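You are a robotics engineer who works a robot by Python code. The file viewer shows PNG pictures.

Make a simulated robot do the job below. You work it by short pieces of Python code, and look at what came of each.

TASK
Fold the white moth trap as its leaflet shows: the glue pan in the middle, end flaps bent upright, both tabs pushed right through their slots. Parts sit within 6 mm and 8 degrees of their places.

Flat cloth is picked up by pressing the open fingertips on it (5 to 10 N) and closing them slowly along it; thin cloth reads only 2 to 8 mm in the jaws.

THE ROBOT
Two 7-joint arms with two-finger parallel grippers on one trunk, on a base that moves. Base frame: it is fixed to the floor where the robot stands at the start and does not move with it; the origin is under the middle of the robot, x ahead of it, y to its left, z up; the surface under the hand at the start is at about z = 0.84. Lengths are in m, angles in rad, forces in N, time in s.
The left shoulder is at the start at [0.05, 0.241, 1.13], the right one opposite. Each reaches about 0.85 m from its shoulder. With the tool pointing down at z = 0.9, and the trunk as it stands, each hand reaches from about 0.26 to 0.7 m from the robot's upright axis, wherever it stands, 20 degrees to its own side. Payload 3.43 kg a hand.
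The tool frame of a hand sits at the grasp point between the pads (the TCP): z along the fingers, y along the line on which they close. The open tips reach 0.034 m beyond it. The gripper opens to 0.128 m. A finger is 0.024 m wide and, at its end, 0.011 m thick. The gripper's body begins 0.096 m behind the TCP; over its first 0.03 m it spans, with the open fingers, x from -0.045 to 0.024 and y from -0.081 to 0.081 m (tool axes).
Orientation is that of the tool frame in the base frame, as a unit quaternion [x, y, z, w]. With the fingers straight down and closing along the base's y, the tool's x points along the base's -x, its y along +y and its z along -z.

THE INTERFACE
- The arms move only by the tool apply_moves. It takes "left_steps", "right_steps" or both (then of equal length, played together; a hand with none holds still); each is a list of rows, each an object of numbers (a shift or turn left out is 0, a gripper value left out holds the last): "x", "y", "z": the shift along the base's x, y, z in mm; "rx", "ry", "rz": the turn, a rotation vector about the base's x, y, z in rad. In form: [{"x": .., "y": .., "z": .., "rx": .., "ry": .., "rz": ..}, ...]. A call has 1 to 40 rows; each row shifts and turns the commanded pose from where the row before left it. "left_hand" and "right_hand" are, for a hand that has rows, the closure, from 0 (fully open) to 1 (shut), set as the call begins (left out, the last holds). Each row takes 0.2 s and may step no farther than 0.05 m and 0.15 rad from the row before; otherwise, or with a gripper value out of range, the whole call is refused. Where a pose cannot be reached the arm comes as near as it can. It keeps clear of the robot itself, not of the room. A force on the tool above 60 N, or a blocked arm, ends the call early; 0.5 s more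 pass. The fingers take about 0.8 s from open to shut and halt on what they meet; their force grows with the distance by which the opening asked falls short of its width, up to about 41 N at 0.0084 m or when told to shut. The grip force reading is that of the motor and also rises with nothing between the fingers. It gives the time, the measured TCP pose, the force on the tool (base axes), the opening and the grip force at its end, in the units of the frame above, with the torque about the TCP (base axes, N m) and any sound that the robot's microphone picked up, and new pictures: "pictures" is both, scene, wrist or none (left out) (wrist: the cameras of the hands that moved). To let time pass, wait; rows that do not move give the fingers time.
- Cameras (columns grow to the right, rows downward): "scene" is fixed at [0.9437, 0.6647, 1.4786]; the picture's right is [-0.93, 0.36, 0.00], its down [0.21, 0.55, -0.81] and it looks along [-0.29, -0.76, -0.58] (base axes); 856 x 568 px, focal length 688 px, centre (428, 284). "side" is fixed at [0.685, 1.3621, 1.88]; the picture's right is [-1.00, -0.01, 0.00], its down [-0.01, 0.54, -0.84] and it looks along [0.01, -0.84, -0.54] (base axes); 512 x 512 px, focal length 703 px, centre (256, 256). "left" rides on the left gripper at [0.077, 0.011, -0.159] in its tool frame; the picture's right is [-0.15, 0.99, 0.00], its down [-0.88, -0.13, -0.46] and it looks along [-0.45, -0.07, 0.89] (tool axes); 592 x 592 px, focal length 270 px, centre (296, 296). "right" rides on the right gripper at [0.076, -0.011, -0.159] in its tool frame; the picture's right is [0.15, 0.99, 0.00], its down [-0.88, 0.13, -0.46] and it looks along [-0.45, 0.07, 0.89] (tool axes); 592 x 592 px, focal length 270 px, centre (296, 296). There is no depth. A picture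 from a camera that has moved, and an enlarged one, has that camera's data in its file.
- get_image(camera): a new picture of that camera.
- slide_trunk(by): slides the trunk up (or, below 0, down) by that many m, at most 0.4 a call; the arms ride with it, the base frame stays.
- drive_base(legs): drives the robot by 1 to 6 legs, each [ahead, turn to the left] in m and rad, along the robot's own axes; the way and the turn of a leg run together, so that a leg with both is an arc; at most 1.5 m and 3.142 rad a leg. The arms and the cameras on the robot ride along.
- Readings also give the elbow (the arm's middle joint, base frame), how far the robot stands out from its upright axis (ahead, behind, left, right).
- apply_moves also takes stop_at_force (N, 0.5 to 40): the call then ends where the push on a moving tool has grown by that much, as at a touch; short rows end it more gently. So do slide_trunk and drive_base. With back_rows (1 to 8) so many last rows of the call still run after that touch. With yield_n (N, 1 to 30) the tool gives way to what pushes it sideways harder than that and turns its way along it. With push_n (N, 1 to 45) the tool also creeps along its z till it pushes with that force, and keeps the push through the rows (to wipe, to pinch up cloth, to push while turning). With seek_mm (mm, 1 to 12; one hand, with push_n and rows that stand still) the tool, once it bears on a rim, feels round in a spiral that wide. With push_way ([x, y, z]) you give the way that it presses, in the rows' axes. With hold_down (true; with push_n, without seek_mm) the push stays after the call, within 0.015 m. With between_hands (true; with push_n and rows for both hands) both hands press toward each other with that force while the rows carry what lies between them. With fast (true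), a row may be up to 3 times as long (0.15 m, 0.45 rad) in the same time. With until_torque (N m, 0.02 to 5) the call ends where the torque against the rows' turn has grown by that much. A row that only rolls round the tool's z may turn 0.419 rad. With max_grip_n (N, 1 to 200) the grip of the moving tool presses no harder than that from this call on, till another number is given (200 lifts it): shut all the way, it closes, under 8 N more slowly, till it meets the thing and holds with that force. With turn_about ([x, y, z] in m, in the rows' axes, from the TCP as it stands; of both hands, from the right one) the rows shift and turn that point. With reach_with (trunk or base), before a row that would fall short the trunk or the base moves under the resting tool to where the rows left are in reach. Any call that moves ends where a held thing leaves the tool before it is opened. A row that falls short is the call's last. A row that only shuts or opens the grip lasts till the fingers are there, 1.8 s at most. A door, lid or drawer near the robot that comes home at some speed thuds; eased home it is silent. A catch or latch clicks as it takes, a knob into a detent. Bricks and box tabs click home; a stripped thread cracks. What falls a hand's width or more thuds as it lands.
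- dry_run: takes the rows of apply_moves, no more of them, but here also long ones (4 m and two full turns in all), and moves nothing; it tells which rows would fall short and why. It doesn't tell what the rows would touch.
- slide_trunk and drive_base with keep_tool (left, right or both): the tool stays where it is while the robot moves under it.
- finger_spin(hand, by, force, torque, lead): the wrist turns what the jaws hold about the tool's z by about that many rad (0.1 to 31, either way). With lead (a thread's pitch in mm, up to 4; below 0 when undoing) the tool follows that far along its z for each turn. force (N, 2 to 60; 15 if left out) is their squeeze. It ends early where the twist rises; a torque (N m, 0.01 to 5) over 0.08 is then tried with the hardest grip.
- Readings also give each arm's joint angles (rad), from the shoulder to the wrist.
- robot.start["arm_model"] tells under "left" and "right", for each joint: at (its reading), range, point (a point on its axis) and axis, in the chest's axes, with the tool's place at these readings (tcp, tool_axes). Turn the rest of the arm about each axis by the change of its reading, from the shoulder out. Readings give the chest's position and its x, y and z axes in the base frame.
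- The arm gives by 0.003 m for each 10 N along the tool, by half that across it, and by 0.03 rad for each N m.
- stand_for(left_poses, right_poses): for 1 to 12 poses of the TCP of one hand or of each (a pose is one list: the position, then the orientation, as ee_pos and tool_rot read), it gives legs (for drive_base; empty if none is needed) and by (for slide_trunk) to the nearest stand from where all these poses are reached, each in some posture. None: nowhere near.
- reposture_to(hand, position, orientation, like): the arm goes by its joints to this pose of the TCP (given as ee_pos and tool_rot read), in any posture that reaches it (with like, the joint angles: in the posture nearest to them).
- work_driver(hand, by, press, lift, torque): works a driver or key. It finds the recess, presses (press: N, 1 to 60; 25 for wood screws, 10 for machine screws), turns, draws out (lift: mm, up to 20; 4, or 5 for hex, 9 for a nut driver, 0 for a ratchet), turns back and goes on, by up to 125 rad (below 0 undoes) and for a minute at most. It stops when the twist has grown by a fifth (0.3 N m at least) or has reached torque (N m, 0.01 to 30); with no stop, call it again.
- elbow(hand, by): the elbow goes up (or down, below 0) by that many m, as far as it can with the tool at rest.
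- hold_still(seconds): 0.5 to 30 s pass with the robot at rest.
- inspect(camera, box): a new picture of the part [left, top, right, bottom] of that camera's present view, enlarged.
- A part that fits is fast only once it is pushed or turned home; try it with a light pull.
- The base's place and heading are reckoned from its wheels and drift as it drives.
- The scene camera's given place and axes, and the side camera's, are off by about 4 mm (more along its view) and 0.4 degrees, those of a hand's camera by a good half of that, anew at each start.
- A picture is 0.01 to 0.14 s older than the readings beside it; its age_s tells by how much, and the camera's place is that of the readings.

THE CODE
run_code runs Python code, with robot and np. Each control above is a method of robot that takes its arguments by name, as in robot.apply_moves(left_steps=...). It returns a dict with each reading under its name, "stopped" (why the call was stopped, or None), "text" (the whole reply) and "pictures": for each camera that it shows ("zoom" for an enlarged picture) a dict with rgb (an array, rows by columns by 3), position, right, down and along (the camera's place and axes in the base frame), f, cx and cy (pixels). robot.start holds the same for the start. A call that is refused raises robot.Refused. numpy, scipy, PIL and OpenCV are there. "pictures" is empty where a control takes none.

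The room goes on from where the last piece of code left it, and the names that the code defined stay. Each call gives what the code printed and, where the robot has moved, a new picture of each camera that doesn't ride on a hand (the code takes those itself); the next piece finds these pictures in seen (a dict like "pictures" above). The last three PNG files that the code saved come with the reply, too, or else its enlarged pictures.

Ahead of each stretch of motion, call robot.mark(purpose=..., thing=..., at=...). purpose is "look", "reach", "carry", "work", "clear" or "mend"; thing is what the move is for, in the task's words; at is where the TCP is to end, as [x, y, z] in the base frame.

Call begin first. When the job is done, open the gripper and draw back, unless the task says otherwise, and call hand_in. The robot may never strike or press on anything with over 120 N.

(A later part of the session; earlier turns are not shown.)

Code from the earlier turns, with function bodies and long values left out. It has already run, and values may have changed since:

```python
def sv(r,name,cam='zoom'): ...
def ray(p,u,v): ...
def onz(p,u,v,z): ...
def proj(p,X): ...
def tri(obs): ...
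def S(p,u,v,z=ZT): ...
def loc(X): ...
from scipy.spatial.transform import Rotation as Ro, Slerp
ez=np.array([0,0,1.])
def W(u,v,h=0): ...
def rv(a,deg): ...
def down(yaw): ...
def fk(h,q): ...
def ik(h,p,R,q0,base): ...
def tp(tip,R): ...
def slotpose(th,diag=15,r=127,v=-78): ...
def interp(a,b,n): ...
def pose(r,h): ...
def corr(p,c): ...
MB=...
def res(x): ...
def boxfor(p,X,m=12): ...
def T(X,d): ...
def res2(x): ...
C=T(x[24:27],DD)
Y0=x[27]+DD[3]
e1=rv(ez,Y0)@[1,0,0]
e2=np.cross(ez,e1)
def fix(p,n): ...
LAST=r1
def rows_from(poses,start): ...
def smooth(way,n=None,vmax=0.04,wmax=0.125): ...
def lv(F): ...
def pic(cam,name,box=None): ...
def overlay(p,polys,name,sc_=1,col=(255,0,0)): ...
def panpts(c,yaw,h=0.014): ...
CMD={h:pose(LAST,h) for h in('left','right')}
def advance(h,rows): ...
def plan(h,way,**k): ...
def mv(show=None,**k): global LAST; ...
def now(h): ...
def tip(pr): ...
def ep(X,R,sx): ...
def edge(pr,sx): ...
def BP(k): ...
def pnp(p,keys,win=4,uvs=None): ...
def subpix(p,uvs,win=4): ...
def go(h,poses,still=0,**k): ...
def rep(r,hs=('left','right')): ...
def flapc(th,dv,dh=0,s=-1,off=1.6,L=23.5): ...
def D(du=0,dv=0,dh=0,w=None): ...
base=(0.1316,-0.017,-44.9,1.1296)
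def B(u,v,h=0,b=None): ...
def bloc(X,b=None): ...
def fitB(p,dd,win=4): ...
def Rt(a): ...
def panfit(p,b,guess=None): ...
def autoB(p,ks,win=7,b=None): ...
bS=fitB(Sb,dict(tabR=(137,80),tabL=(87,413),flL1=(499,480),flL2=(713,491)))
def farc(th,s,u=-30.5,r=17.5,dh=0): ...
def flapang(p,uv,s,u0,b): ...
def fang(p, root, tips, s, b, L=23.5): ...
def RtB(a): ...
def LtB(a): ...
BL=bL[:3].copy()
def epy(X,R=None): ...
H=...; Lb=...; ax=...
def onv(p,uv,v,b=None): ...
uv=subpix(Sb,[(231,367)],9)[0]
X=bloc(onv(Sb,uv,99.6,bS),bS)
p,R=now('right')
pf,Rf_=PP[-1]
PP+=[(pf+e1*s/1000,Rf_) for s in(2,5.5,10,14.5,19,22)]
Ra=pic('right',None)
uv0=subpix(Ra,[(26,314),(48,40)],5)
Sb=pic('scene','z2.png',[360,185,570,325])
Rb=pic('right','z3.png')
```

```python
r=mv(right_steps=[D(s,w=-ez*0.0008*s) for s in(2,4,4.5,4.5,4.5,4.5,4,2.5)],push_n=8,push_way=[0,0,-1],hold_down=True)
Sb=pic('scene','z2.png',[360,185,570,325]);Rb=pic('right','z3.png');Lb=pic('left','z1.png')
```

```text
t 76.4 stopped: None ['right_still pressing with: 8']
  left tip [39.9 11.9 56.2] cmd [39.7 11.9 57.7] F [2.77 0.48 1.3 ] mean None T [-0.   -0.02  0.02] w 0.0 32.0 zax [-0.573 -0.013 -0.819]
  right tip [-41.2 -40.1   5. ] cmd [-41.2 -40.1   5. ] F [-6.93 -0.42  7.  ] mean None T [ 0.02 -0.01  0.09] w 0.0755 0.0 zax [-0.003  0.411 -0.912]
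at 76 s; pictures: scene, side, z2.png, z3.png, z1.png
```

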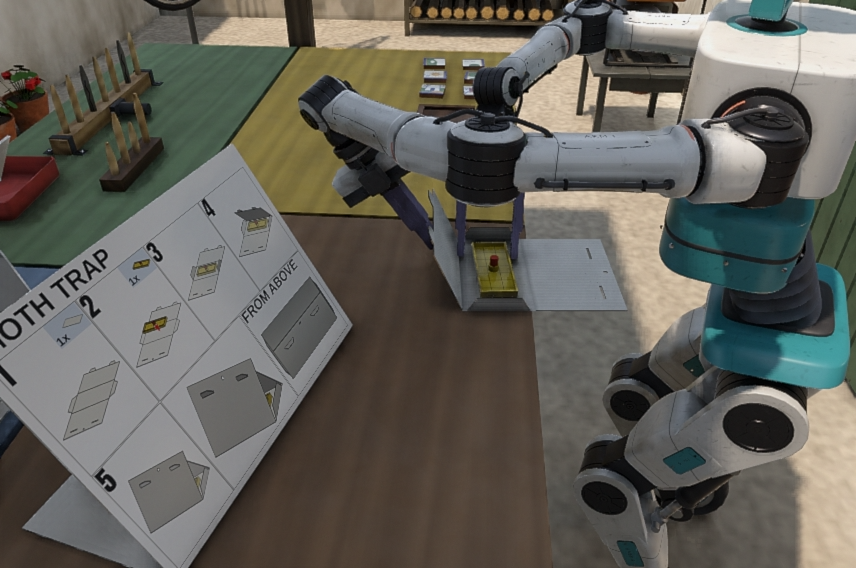

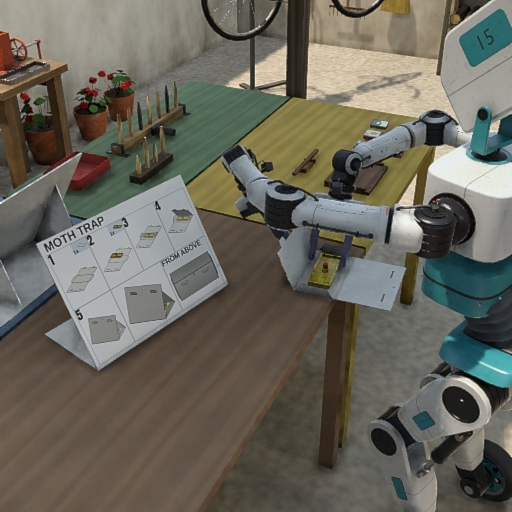

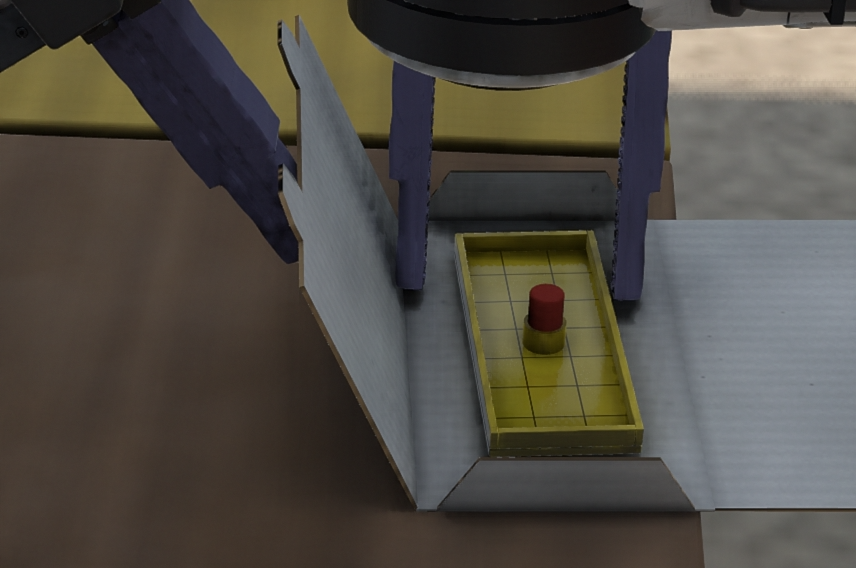

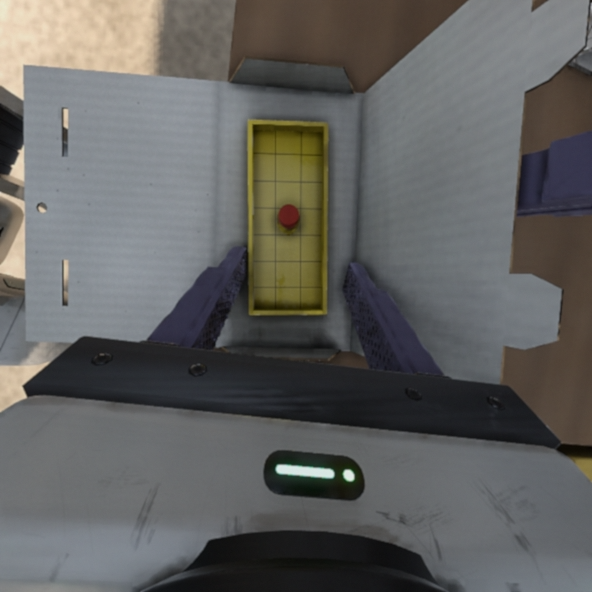

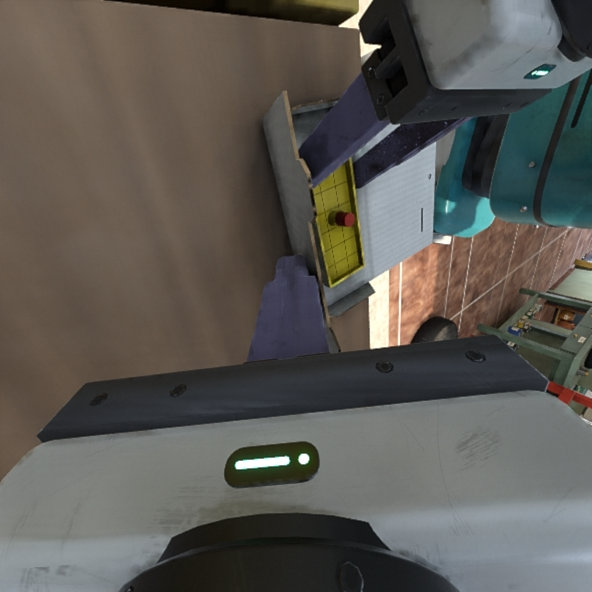

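```python
BL=np.array([-53,-5,5.])
MB.update(c1L=(55,100),c2L=(-55.3,100.3))
bR=fitB(Rb,dict(slotR=(25.5,341),slotL=(24,65),fL3=(230,82),fL0=(355,92)),win=3);panfit(Rb,bR)
bS=fitB(Sb,dict(fL0=(438,510),fL3=(695,509),c2L=(715,509)),win=0)
p,R=now('right');print('R',bloc(p+R@[-.012,0,.034],bR),bloc(p+R@[-.012,.038,.034],bR),bloc(p+R@[-.012,-.038,.034],bR))
print([bloc(onz(Rb,*a,C[2]+0.0105+bR[3]/1000),bR) for a in[(248,120),(329,122),(328,315.5),(248,315)]])
X=bloc(onv(Sb,(301,289),99.6,bS),bS);print('wall',X,np.degrees(np.arctan2(X[2]+1,X[0]-55)))
print('pan by scene',[bloc(onz(Sb,*a,C[2]+0.0105+bS[3]/1000),bS) for a in[(455,234),(594,230),(643,430),(490,433)]])
p,R=now('left');print('L',bloc(p+R@[0,.011,.034],bR))
```

```text
blank [-51.6868  -4.0278   5.4271   0.1402] 0.1
pan 0.9 -0.9 size 58.5 141.0 ang 2.8
blank [-52.0565  -6.7134   5.8214  -1.6626] 0.65
R [  7.6 -48.2   2.8] [ 45.4 -51.7   2.8] [-30.2 -44.8   2.7]
[array([-30.8,  68. ,  10.6]), array([27.7, 71.1, 10.6]), array([ 34.1, -70.7,  10.6]), array([-26. , -72.5,  10.6])]
wall [98.7 99.6 95.6] 65.65891006330749
pan by scene [array([ 31.1, -73. ,   8.8]), array([-27.2, -75.9,   8.8]), array([-31.5,  65.1,   8.8]), array([26.3, 66.8,  8.8])]
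L [85.2  7.  63.4]
at 76 s; pictures: none, as the robot has not moved
```

```python
BL=np.array([-51.5,-4.5,5.5]);CMD['left']=now('left')
def RTa(a): return rv(ez,BL[2])@rv(e2,a)@down(Y0+90)
PP=smooth([CMD['left'],epy(B(104,7,64),RTa(32)),epy(B(126,7,57),RTa(29)),epy(B(146,7,45),RTa(26))],n=7,vmax=0.012)
robot.mark(purpose='work',thing='tab wall of the trap (ease off while the hold is moved)',at=PP[-1][0].tolist())
d=robot.dry_run(left_steps=rows_from(PP,CMD['left']))['text'];print(d)
if 'every row' in d:
    r=go('left',PP)
    Sb=pic('scene','z2.png',[360,185,570,325]);Rb=pic('right','z3.png');Lb=pic('left','z1.png',[220,160,420,360])
```

```text
every row is in reach
t 78.4 stopped: None ['right_still pressing with: 8']
  left tip [100.7  16.5  40.1] cmd [103.   17.4  40.2] F [ 0.8  -0.05 -0.6 ] mean None T [-0.   -0.04  0.  ] w 0.0 32.0 zax [-0.436 -0.05  -0.899]
  right tip [-37.5 -39.4   4.5] cmd [-41.2 -40.1   5. ] F [-1.03  0.5   8.  ] mean None T [0.01 0.13 0.15] w 0.0764 0.1 zax [ 0.004  0.414 -0.91 ]
at 78 s; pictures: scene, side, z2.png, z3.png, z1.png
```

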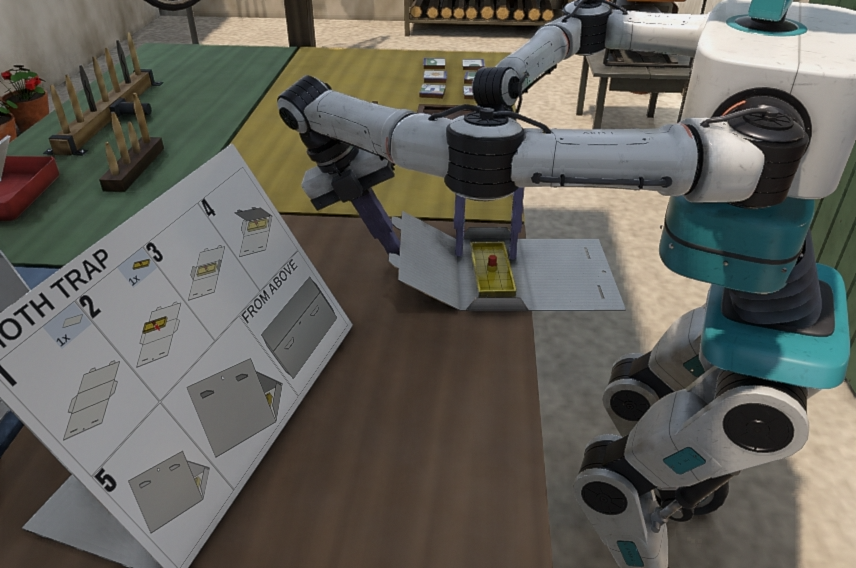

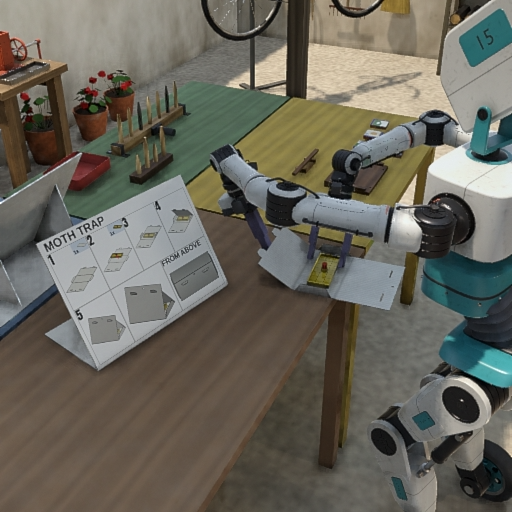

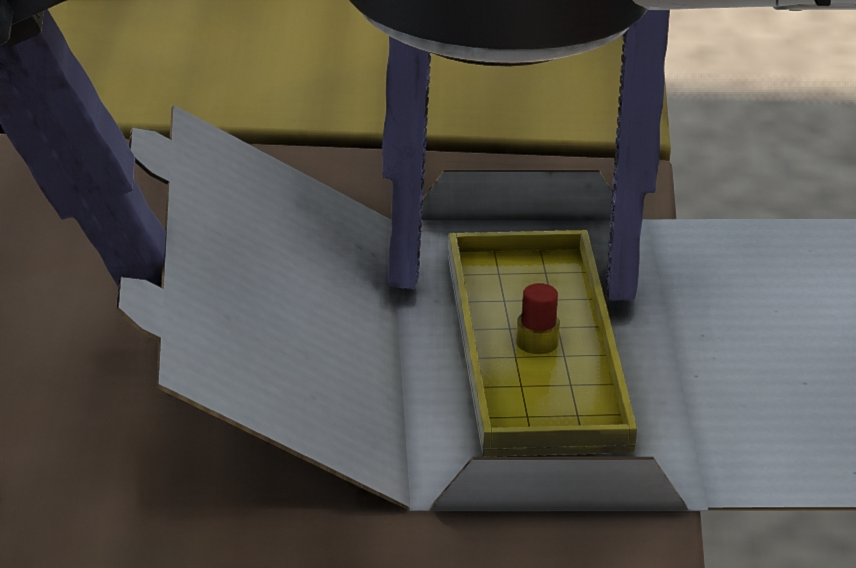

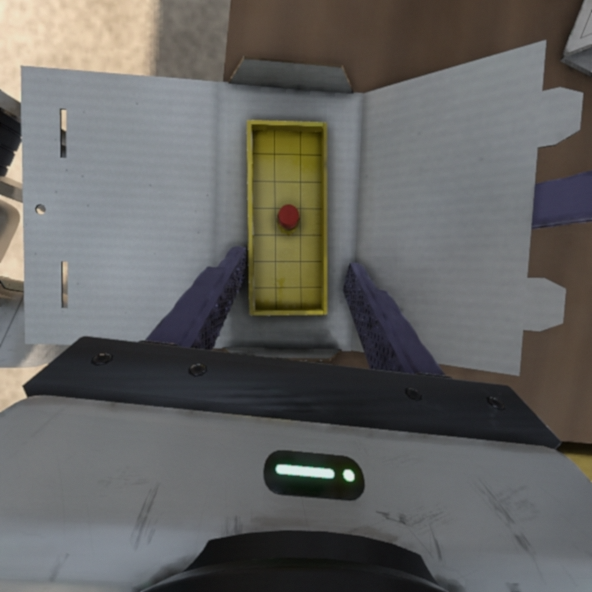

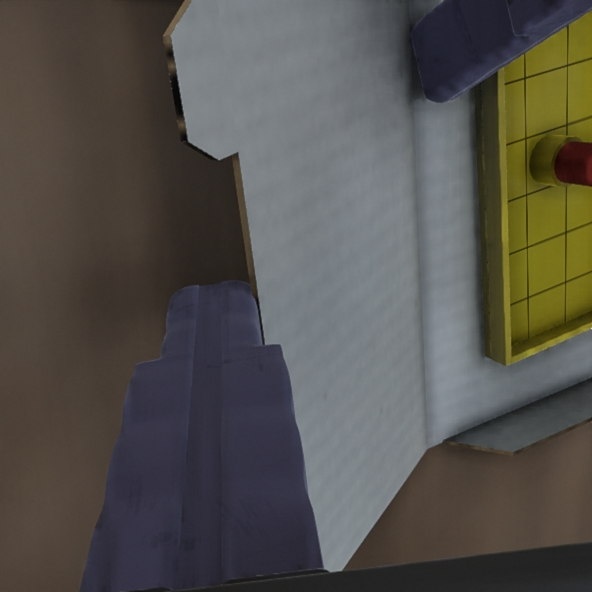

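```python
bR=fitB(Rb,dict(slotR=(25,343),slotL=(21,66),fL3=(229,82),fL0=(353,92)),win=3)
bS=fitB(Sb,dict(fL0=(432,510),fL3=(688,509),c2L=(708,509),c1L=(409,509)),win=0)
X=bloc(onv(Sb,(159,384),99.6,bS),bS);print('wall',X,np.degrees(np.arctan2(X[2]-bS[3],X[0]-55)))
BL=bR[:3].copy();p,R=now('right');CMD['right']=(p-0.002*ez,R)
RRn=RtB(30);t=ep(B(-45,-68,6),RRn,-1)
robot.mark(purpose='reach',thing='moth trap floor (hold it down)',at=t[0].tolist())
r=mv(right_steps=rows_from([(p+0.003*ez-0.001*e1,R),(p+0.012*ez-0.003*e1,R),(p+0.020*ez-0.009*e1-0.002*e2,R)],CMD['right']),left_steps=[D(1.5,0,-4),D(1,0,-3),D(0,0,-1)])
rows=plan('right',[ep(B(-25,-60,24),RtB(27),-1),ep(B(-44,-67,19),RRn,-1),t],n=9,vmax=0.012)
d=robot.dry_run(right_steps=rows)['text'];print(d)
if 'every row' in d:
    r=mv(right_steps=rows,right_hand=1.0)
    Sb=pic('scene','z2.png',[380,190,640,335]);Rb=pic('right','z3.png')
```

```text
blank [-50.0083  -4.0198   5.4711  -0.0927] 1.21
blank [-49.3584  -5.6172   5.8328  -1.0276] 3.32
wall [146.2  99.6  55.8] 31.927452417786963
t 79.4 stopped: None []
  left tip [102.3  18.   31.6] cmd [105.5  17.4  32.2] F [-0.18  0.36  1.  ] mean None T [ 0.01 -0.03  0.02] w 0.0 32.2 zax [-0.436 -0.05  -0.899]
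  right tip [-47.4 -42.8  22.8] cmd [-47.2 -42.   26.9] F [-0.18 -0.09  0.5 ] mean None T [ 0.03 -0.01  0.01] w 0.0763 0.0 zax [ 0.007  0.409 -0.913]
every row is in reach
t 81.5 stopped: None []
  left tip [102.4  18.   31.5] cmd [105.5  17.4  32.2] F [-0.67  1.34  0.8 ] mean None T [-0.03  0.02  0.02] w 0.0 31.2 zax [-0.436 -0.05  -0.899]
  right tip [-90.7 -67.7   6.9] cmd [-89.3 -65.7  12. ] F [-0.99 -0.49  0.4 ] mean None T [-0.    0.03  0.01] w 0.0 31.8 zax [-0.048  0.49  -0.87 ]
at 82 s; pictures: scene, side, z2.png, z3.png
```

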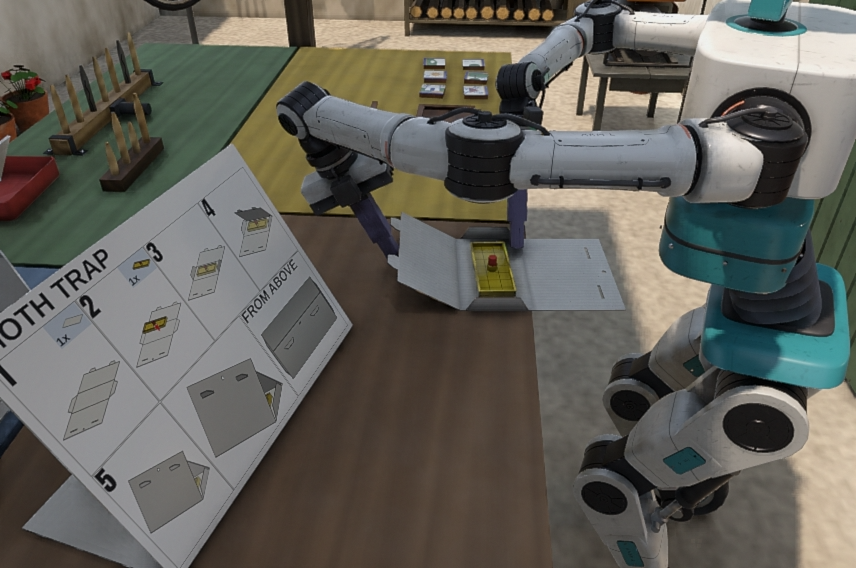

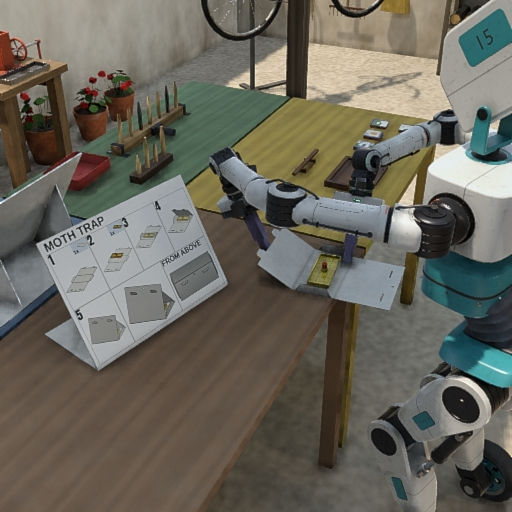

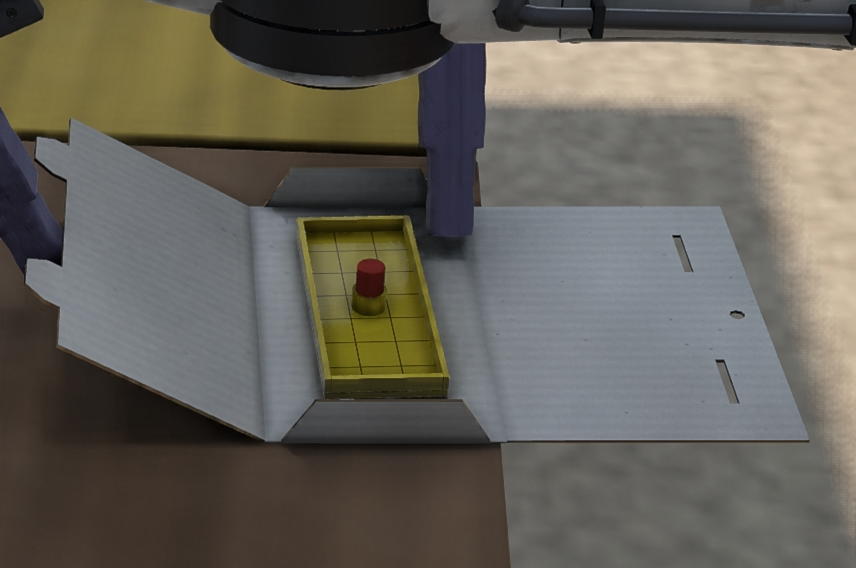

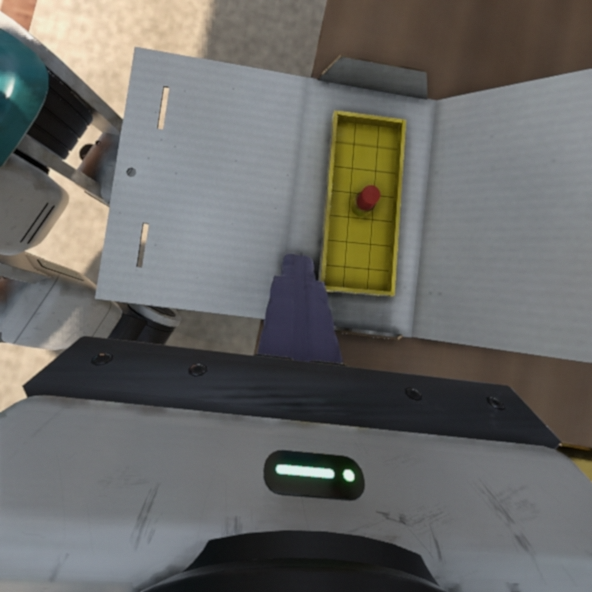

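```python
bS=fitB(Sb,dict(slotR=(721,207),slotL=(809,439),fL0=(281,442),fL3=(490,441),c2L=(507,441),hole=(737.5,314.5)),win=0)
bR=fitB(Rb,dict(slotR=(95,298),slotL=(135,47),fL3=(319,78),fL0=(428,99)),win=3);panfit(Rb,bR)
print('pan by scene',np.mean([bloc(onz(Sb,*a,C[2]+0.0115+bS[3]/1000),bS) for a in[(296,217),(409,215),(448.5,377),(325,380)]],0))
p,R=now('right');print('R',bloc(p+R@[-.012,0,.034],bR))
r=mv(right_steps=[{}]*3,push_n=16,push_way=[0,0,-1],hold_down=True,show=['right'])
BL=np.array([-49.5,-4.5,5.6]);CMD['left']=now('left');p,R=CMD['left'];print('L',bloc(p+R@[0,.011,.034]))
VL=-20
def warc(th,r,v=VL):
    t=np.radians(th);return B(55+r*np.cos(t)+np.sin(t),v,-1+r*np.sin(t)-np.cos(t))
PP=[epy(B(145,0,39),RTa(26)),epy(B(144,-12,41),RTa(26)),epy(B(141.8,-19,44.6),RTa(26)),epy(B(132,VL,58),RTa(26)),epy(B(117,VL,72.7),RTa(28))]+[epy(warc(t,r_),RTa(a)) for t,r_,a in[(63,95.5,30),(74,94.5,31),(85,93.5,32),(95,92.5,33),(101,92,33)]]
robot.mark(purpose='work',thing='tab wall of the trap',at=epy(warc(127,89),RTa(35))[0].tolist())
d=robot.dry_run(left_steps=rows_from(PP+[epy(warc(114,91),RTa(34)),epy(warc(127,89),RTa(35))],CMD['left']))['text'];print(d)
if 'every row' in d:
    r=go('left',PP)
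    Sb=pic('scene','z2.png',[400,165,640,325]);Rb=pic('right','z3.png');Lb=pic('left','z1.png')
```

```text
blank [-49.6888  -3.9351   5.4586   1.1974] 3.28
blank [-51.4269  -5.2171   5.2675  -0.4332] 1.72
pan 0.9 0.0 size 58.8 140.9 ang 2.6
pan by scene [ 0.45  -1.825 12.7  ]
R [-44.7 -69.5   3.7]
t 82.3 stopped: None ['right_still pressing with: 16']
  right tip [-90.4 -68.    6.1] cmd [-90.4 -68.    6.1] F [-3.23 -2.94 17.  ] mean [-1.39 -1.77  9.8 ] T [0.02 0.07 0.03] w 0.0 31.5 zax [-0.044  0.496 -0.867]
L [145.7   7.3  36.8]
every row is in reach
t 84.8 stopped: None ['right_still pressing with: 16']
  left tip [ -1.4 -20.9  83.8] cmd [ -0.1 -19.8  83.5] F [ 1.02 -1.61 -0.2 ] mean None T [-0.05  0.01  0.05] w 0.0 31.7 zax [-0.542 -0.052 -0.839]
  right tip [-90.2 -67.9   6.1] cmd [-90.4 -68.    6.1] F [-3.01 -2.72 14.9 ] mean None T [0.01 0.11 0.03] w 0.0 31.8 zax [-0.045  0.497 -0.867]
at 85 s; pictures: scene, side, z2.png, z3.png, z1.png
```

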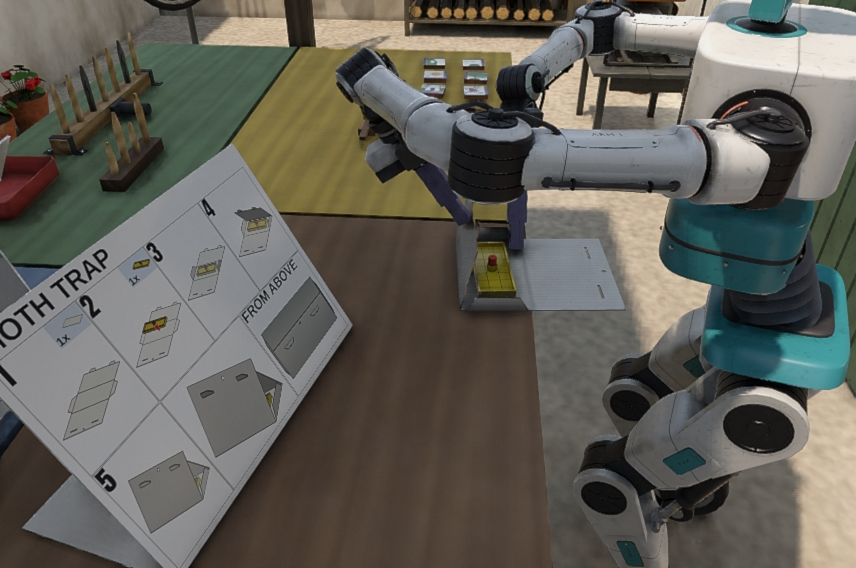

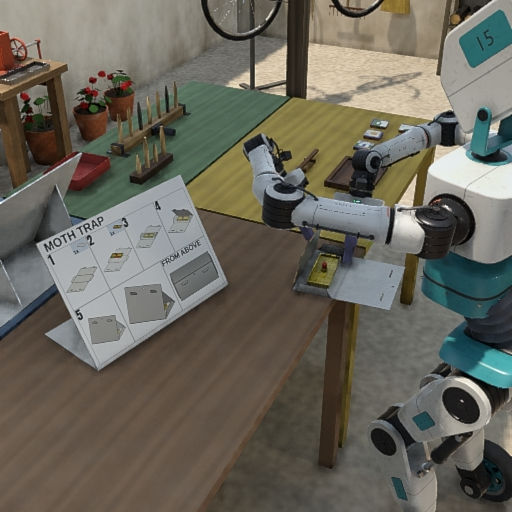

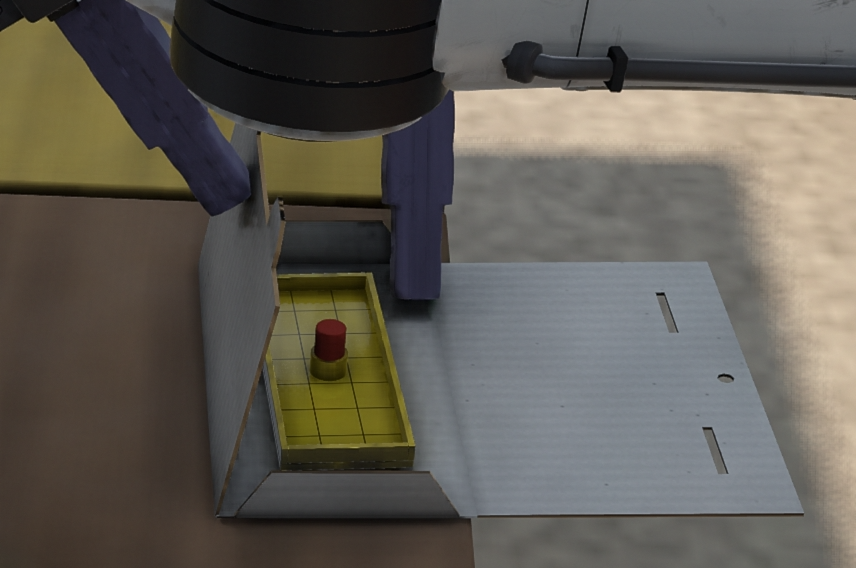

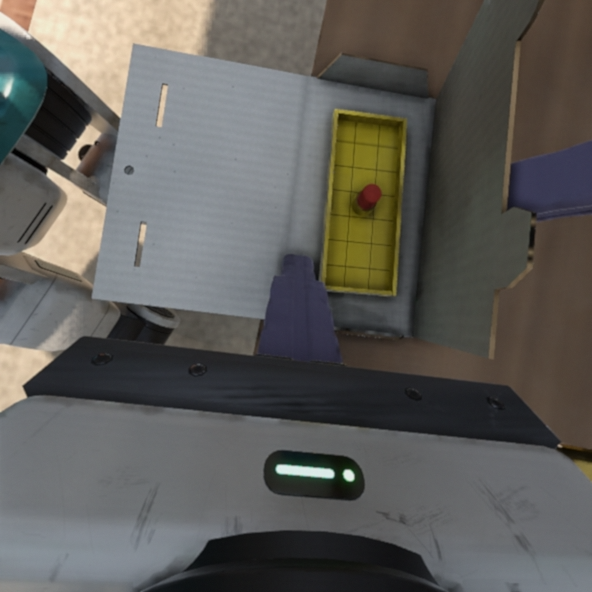

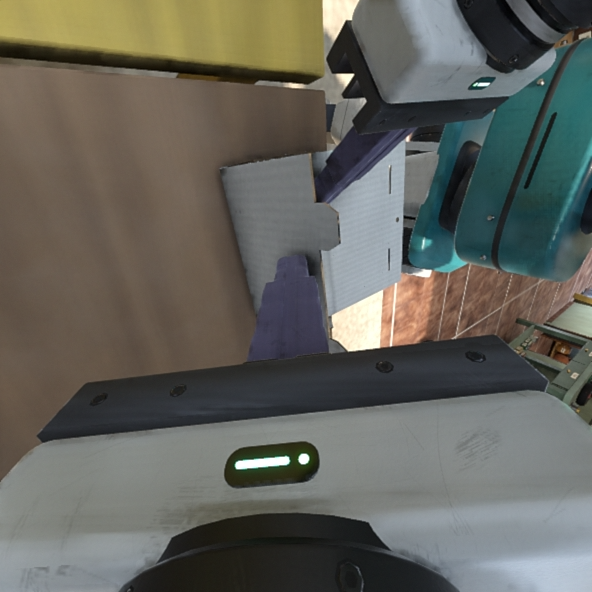

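```python
def wang(p,hinge,top,v,b=None):
    a=bloc(onv(p,hinge,v,b),b);c=bloc(onv(p,top,v,b),b);d=c-a;return round(np.degrees(np.arctan2(d[2],d[0])),1),round(np.hypot(d[0],d[2]),1),a,c
w=wang(Sb,(218,516),(275,309),99.6,bS);print(w)
off=w[0]-101
r=go('left',[epy(warc(t-off,r_),RTa(a)) for t,r_,a in[(106+off,91.7,33.5),(113,91,34),(120,90.3,34.5),(125,89.6,35),(127,89,35)]],still=2)
Sb=pic('scene','z2.png',[400,165,640,325]);Rb=pic('right','z3.png');Lb=pic('left','z1.png')
```

```text
(np.float64(100.5), np.float64(105.6), array([54.1, 99.6,  0.2]), array([ 34.8,  99.6, 104. ]))
t 86.4 stopped: None ['right_still pressing with: 16']
  left tip [-39.5 -24.1  65.5] cmd [-37.  -23.4  63.9] F [-0.76  0.18  1.5 ] mean [ 0.38 -0.1   1.28] T [-0.03  0.03  0.01] w 0.0 31.9 zax [-0.575 -0.055 -0.816]
  right tip [-90.1 -67.7   6.1] cmd [-90.4 -68.    6.1] F [-2.11 -2.27 15.4 ] mean [-2.12 -2.03 15.74] T [0.08 0.07 0.01] w 0.0 31.6 zax [-0.043  0.496 -0.867]
at 86 s; pictures: scene, side, z2.png, z3.png, z1.png
```

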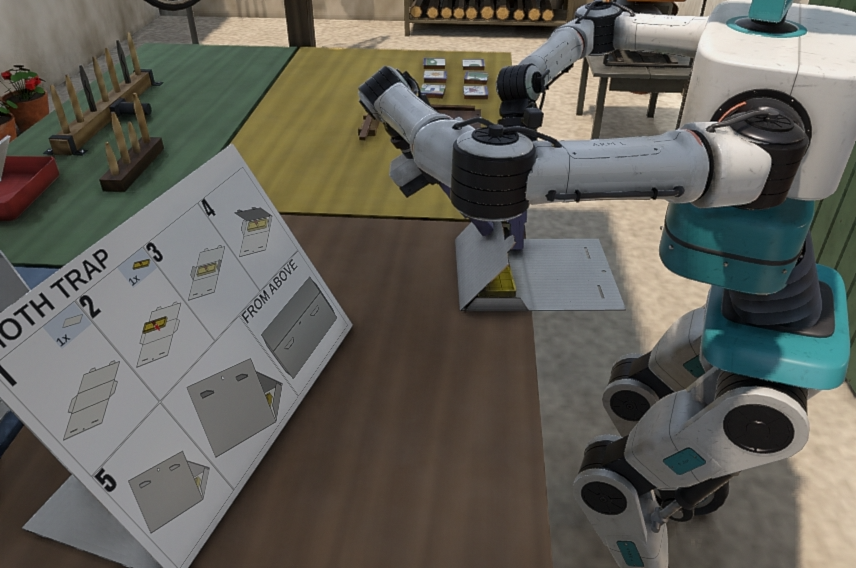

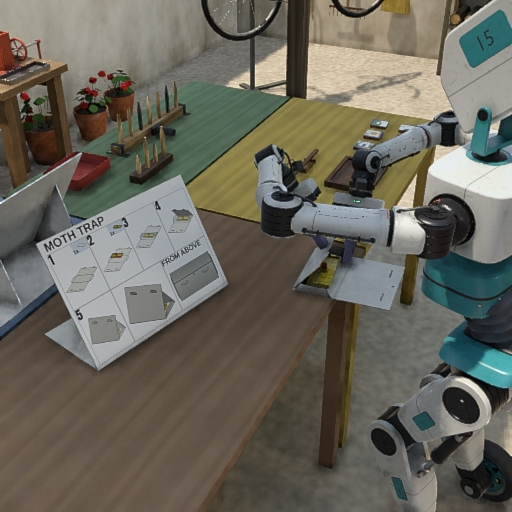

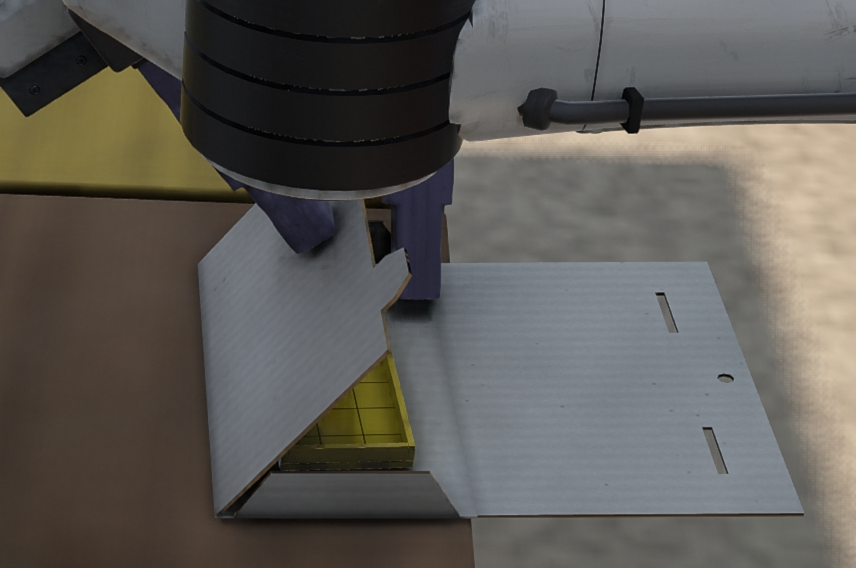

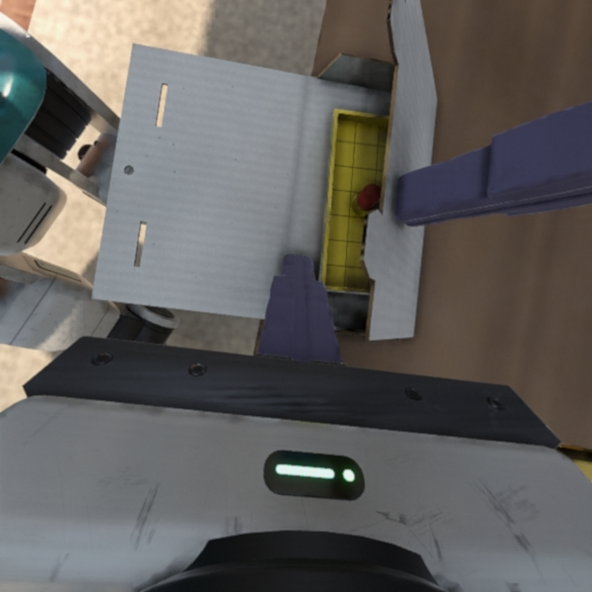

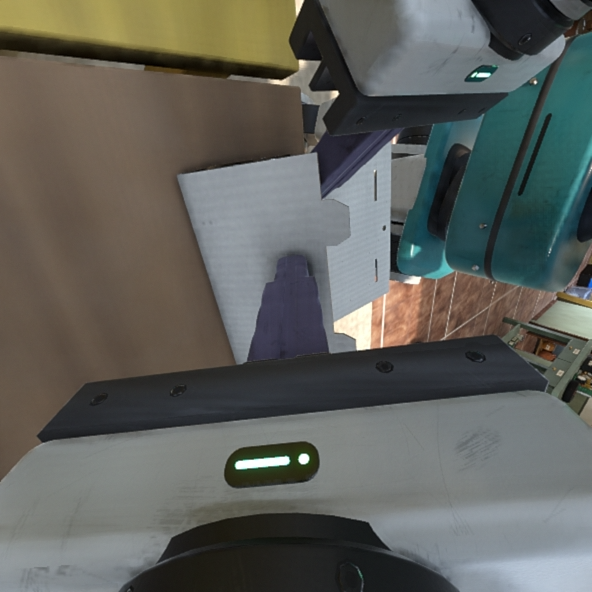

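```python
print(wang(Sb,(217,516),(388,349),99.6,bS))
def bax(b=None):
    b=BL if b is None else b;Q=rv(ez,b[2]);return Q@e1,Q@e2
def slotpose(th,diag=10,r=127,v=-77,back=0,dh=0):
    a1,a2=bax();z=a2*np.cos(np.radians(diag))+a1*np.sin(np.radians(diag));y=-ez;x=np.cross(y,z)
    R=np.c_[x,y,z];p=B(-55-r,v,-1+dh)-(0.034+back/1000)*z
    Q=rv(a2,th);H=B(-55,0,-1)
    return H+Q@(p-H),Q@R
p,R=now('right');CMD['right']=(p-0.006*ez,R)
robot.mark(purpose='reach',thing='slot wall of the trap',at=slotpose(0)[0].tolist())
r=go('right',[(p-0.004*ez,R),(p-0.0015*ez-0.0005*(e1+e2),R),(p+0.001*ez-0.001*(e1+e2),R),(p+0.004*ez-0.002*e1-0.001*e2,R)])
Sb=pic('scene','z2.png',[400,165,640,325]);Lb=pic('left','z1.png')
q=LAST['right_joint angles']
for n,(p,R) in [('via',x) for x in interp(CMD['right'],slotpose(0,back=45),4)]+[('slot%d'%t,slotpose(t)) for t in (0,15,30,45,60,90,120)]:
    q,e,el=ik('right',p,R,q,base);print('  R',n,np.round(q,2),round(e*1000,1),loc(el))
```

```text
(np.float64(127.9), np.float64(107.4), array([54.6, 99.6,  0.2]), array([-11.3,  99.6,  85. ]))
t 87.6 stopped: None []
  left tip [-39.6 -24.6  64.9] cmd [-37.  -23.4  63.9] F [ 0.36 -0.49  0.7 ] mean None T [-0.03 -0.01 -0.01] w 0.0 31.0 zax [-0.575 -0.055 -0.816]
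  right tip [-92.3 -68.9   7. ] cmd [-91.2 -68.7  11.4] F [ 0.31 -0.18  0.3 ] mean None T [0.02 0.01 0.05] w 0.0 31.9 zax [-0.049  0.491 -0.87 ]
  R via [ 1.39  0.48 -1.64  1.76 -1.05  1.   -0.61] 0.0 [-264.6 -504.9  236.1]
  R via [ 1.28  0.66 -1.72  1.78 -0.71  0.91 -0.65] 0.0 [-311.5 -540.   212.4]
  R via [ 1.17  0.82 -1.82  1.82 -0.35  0.86 -0.75] 0.0 [-363.7 -565.2  194.9]
  R via [ 1.04  0.97 -1.95  1.87  0.03  0.86 -0.89] 0.0 [-413.9 -580.1  185.4]
  R slot0 [ 1.04  0.87 -1.96  1.91  0.09  0.73 -0.94] 0.0 [-389.2 -566.8  171.6]
  R slot15 [ 1.13  0.92 -1.95  2.02  0.03  0.65 -0.54] 0.0 [-392.6 -576.8  194.7]
  R slot30 [ 1.22  0.93 -1.9   2.08 -0.06  0.61 -0.08] 0.0 [-388.8 -580.8  212.4]
  R slot45 [ 1.29  0.9  -1.83  2.07 -0.16  0.63  0.39] 0.0 [-375.6 -578.9  225. ]
  R slot60 [ 1.34  0.84 -1.76  1.99 -0.22  0.69  0.81] 0.0 [-354.4 -571.1  232.7]
  R slot90 [ 1.37  0.63 -1.67  1.68 -0.25  0.9   1.46] 0.0 [-299.4 -536.7  234.5]
  R slot120 [ 1.31  0.37 -1.6   1.2  -0.27  1.2   1.95] 0.0 [-246.9 -475.5  211.8]
at 88 s; pictures: scene, side, z2.png, z1.png
```

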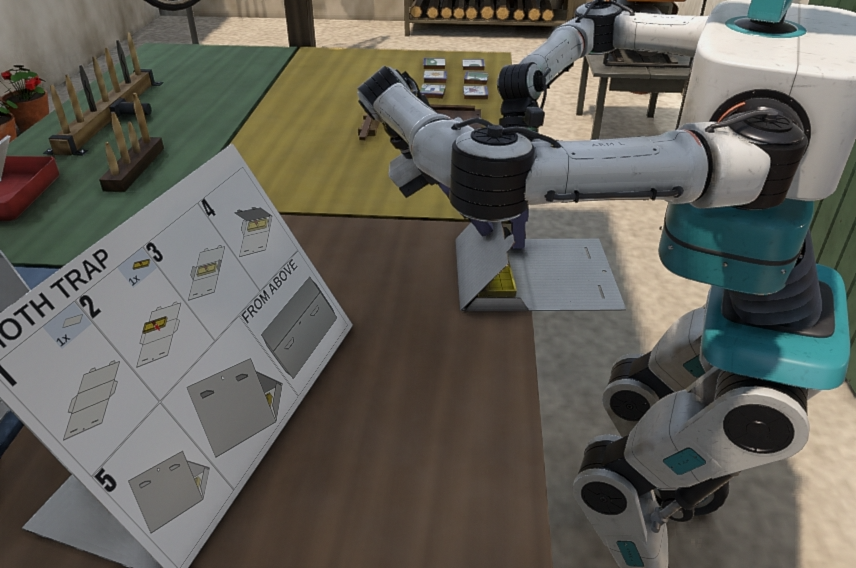

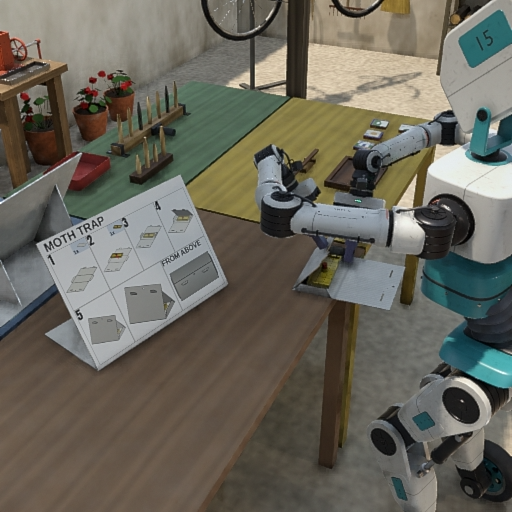

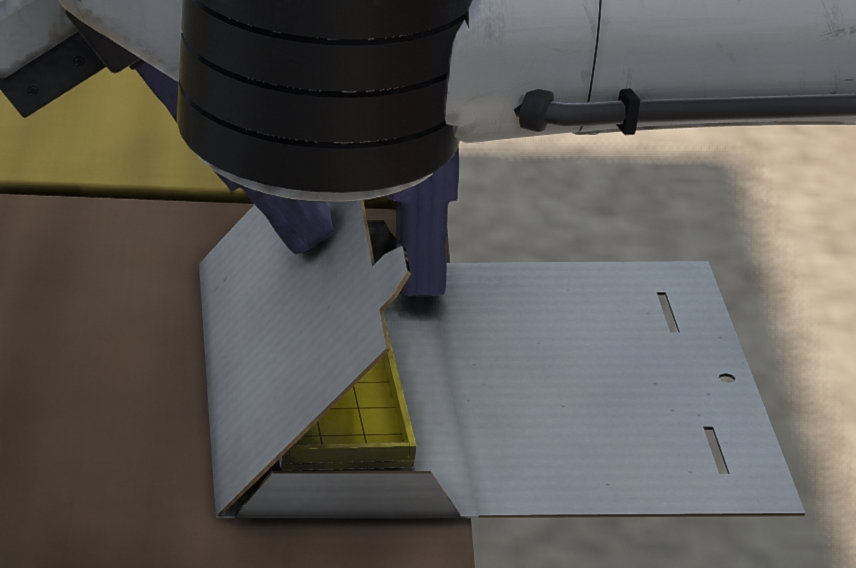

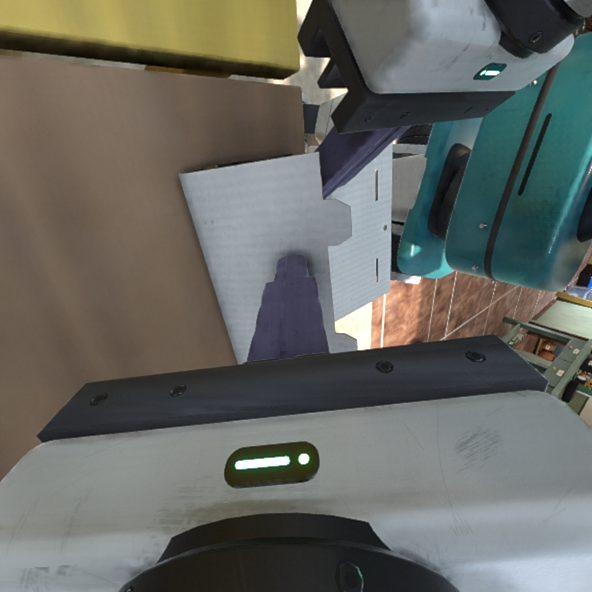

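```python
import itertools
def boxp(x,y,z,n=3): return np.array(list(itertools.product(np.linspace(*x,n),np.linspace(*y,n),np.linspace(*z,n*2))))/1000
def handpts(w): return np.vstack([boxp((-45,24),(-81,81),(-160,-96)),boxp((45,108),(-38,18),(-190,-138)),boxp((-12,12),(-w/2-12,w/2+12),(-6,34)),boxp((-13,13),(-w/2-19,w/2+19),(-96,-6)),boxp((-45,45),(-45,45),(-280,-160))])
def dbox(P,lo,hi): return np.linalg.norm(np.maximum(0,np.maximum(np.array(lo)-P,P-np.array(hi))),axis=1).min()
def clear(PP,w):
    out=[]
    for p,R in PP:
        X=p+handpts(w)@R.T;A=np.array([loc(x) for x in X]);Bq=np.array([bloc(x) for x in X])
        out.append((round(dbox(A,(-104,-900,-800),(600,900,-1.6))),round(dbox(Bq,(-193,-100,-2),(55,100,0))),round(dbox(Bq,(-48,-102,0),(48,-99,24)))))
    return out
CMD['right']=now('right');p,R=CMD['right'];pe,Re=slotpose(0,back=40)
sl=Slerp([0,1],Ro.from_matrix([R,Re]))
def wp(X,f): return tp(X,sl(f).as_matrix())
PP=smooth([CMD['right'],wp(B(-75,-64,26),0.07),wp(B(-140,-105,38),0.45),wp(B(-180,-122,20),0.82),(pe,Re)],vmax=0.02,wmax=0.135)
print(len(PP),clear(PP,28));print(clear([slotpose(t) for t in range(0,121,15)],2))
d=robot.dry_run(right_steps=rows_from(PP+[slotpose(t) for t in range(0,121,8)],CMD['right']))['text'];print(d)
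```

```text
18 [(9, 7, 16), (16, 14, 17), (18, 16, 16), (19, 16, 23), (27, 15, 34), (38, 15, 41), (46, 17, 50), (36, 21, 60), (32, 24, 71), (33, 25, 81), (30, 25, 91), (24, 24, 100), (31, 24, 108), (46, 25, 115), (37, 25, 121), (16, 20, 127), (23, 17, 129), (28, 16, 130)]
[(25, 0, 124), (28, 16, 118), (29, 45, 111), (33, 71, 105), (38, 92, 99), (45, 107, 95), (51, 114, 92), (40, 107, 85), (25, 92, 71)]
every row is in reach
at 88 s; pictures: scene, side
```

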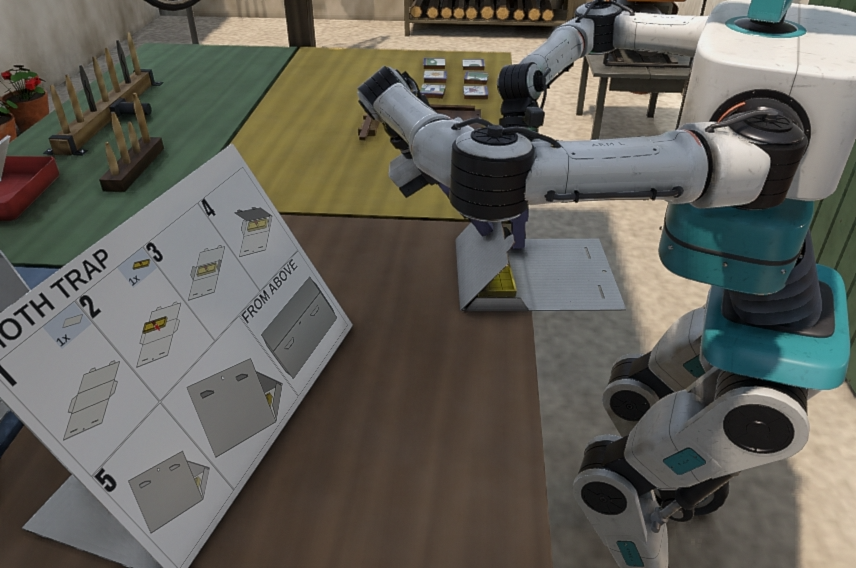

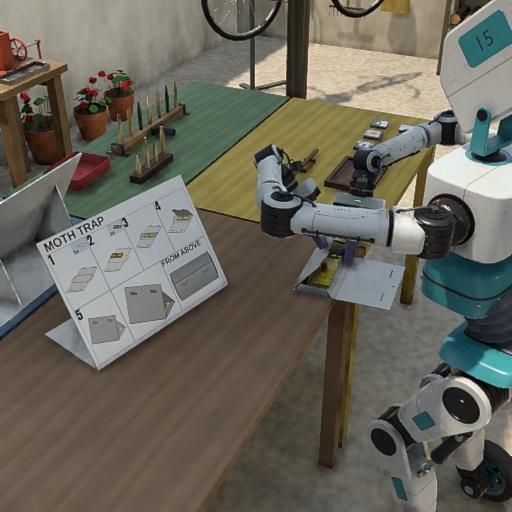

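```python
r=go('right',smooth([CMD['right'],wp(B(-78,-65,27),0.07)],n=3),show=['right'])
PP=smooth([CMD['right'],wp(B(-142,-105,38),0.45),wp(B(-184,-122,20),0.82),(pe,Re)],vmax=0.02,wmax=0.135)
r=go('right',PP,right_hand=0.78)
Sb=pic('scene','z2.png',[420,165,660,325]);Rb=pic('right','z3.png');Lb=pic('left','z1.png')
```

```text
t 88.5 stopped: None []
  right tip [-121.2  -75.8   24.3] cmd [-120.8  -76.8   27. ] F [0.32 0.71 0.6 ] mean None T [0.   0.   0.01] w 0.0 32.2 zax [-0.1    0.546 -0.832]
t 92.3 stopped: None []
  left tip [-39.6 -24.6  64.6] cmd [-37.  -23.4  63.9] F [0.58 0.18 0.3 ] mean None T [0.01 0.   0.  ] w 0.0 31.6 zax [-0.575 -0.055 -0.816]
  right tip [-222.8 -138.7   -3.8] cmd [-226.2 -138.8   -1. ] F [0.09 0.72 0.1 ] mean None T [ 0.   -0.05  0.  ] w 0.0279 0.1 zax [0.081 0.997 0.001]
at 92 s; pictures: scene, side, z2.png, z3.png, z1.png
```

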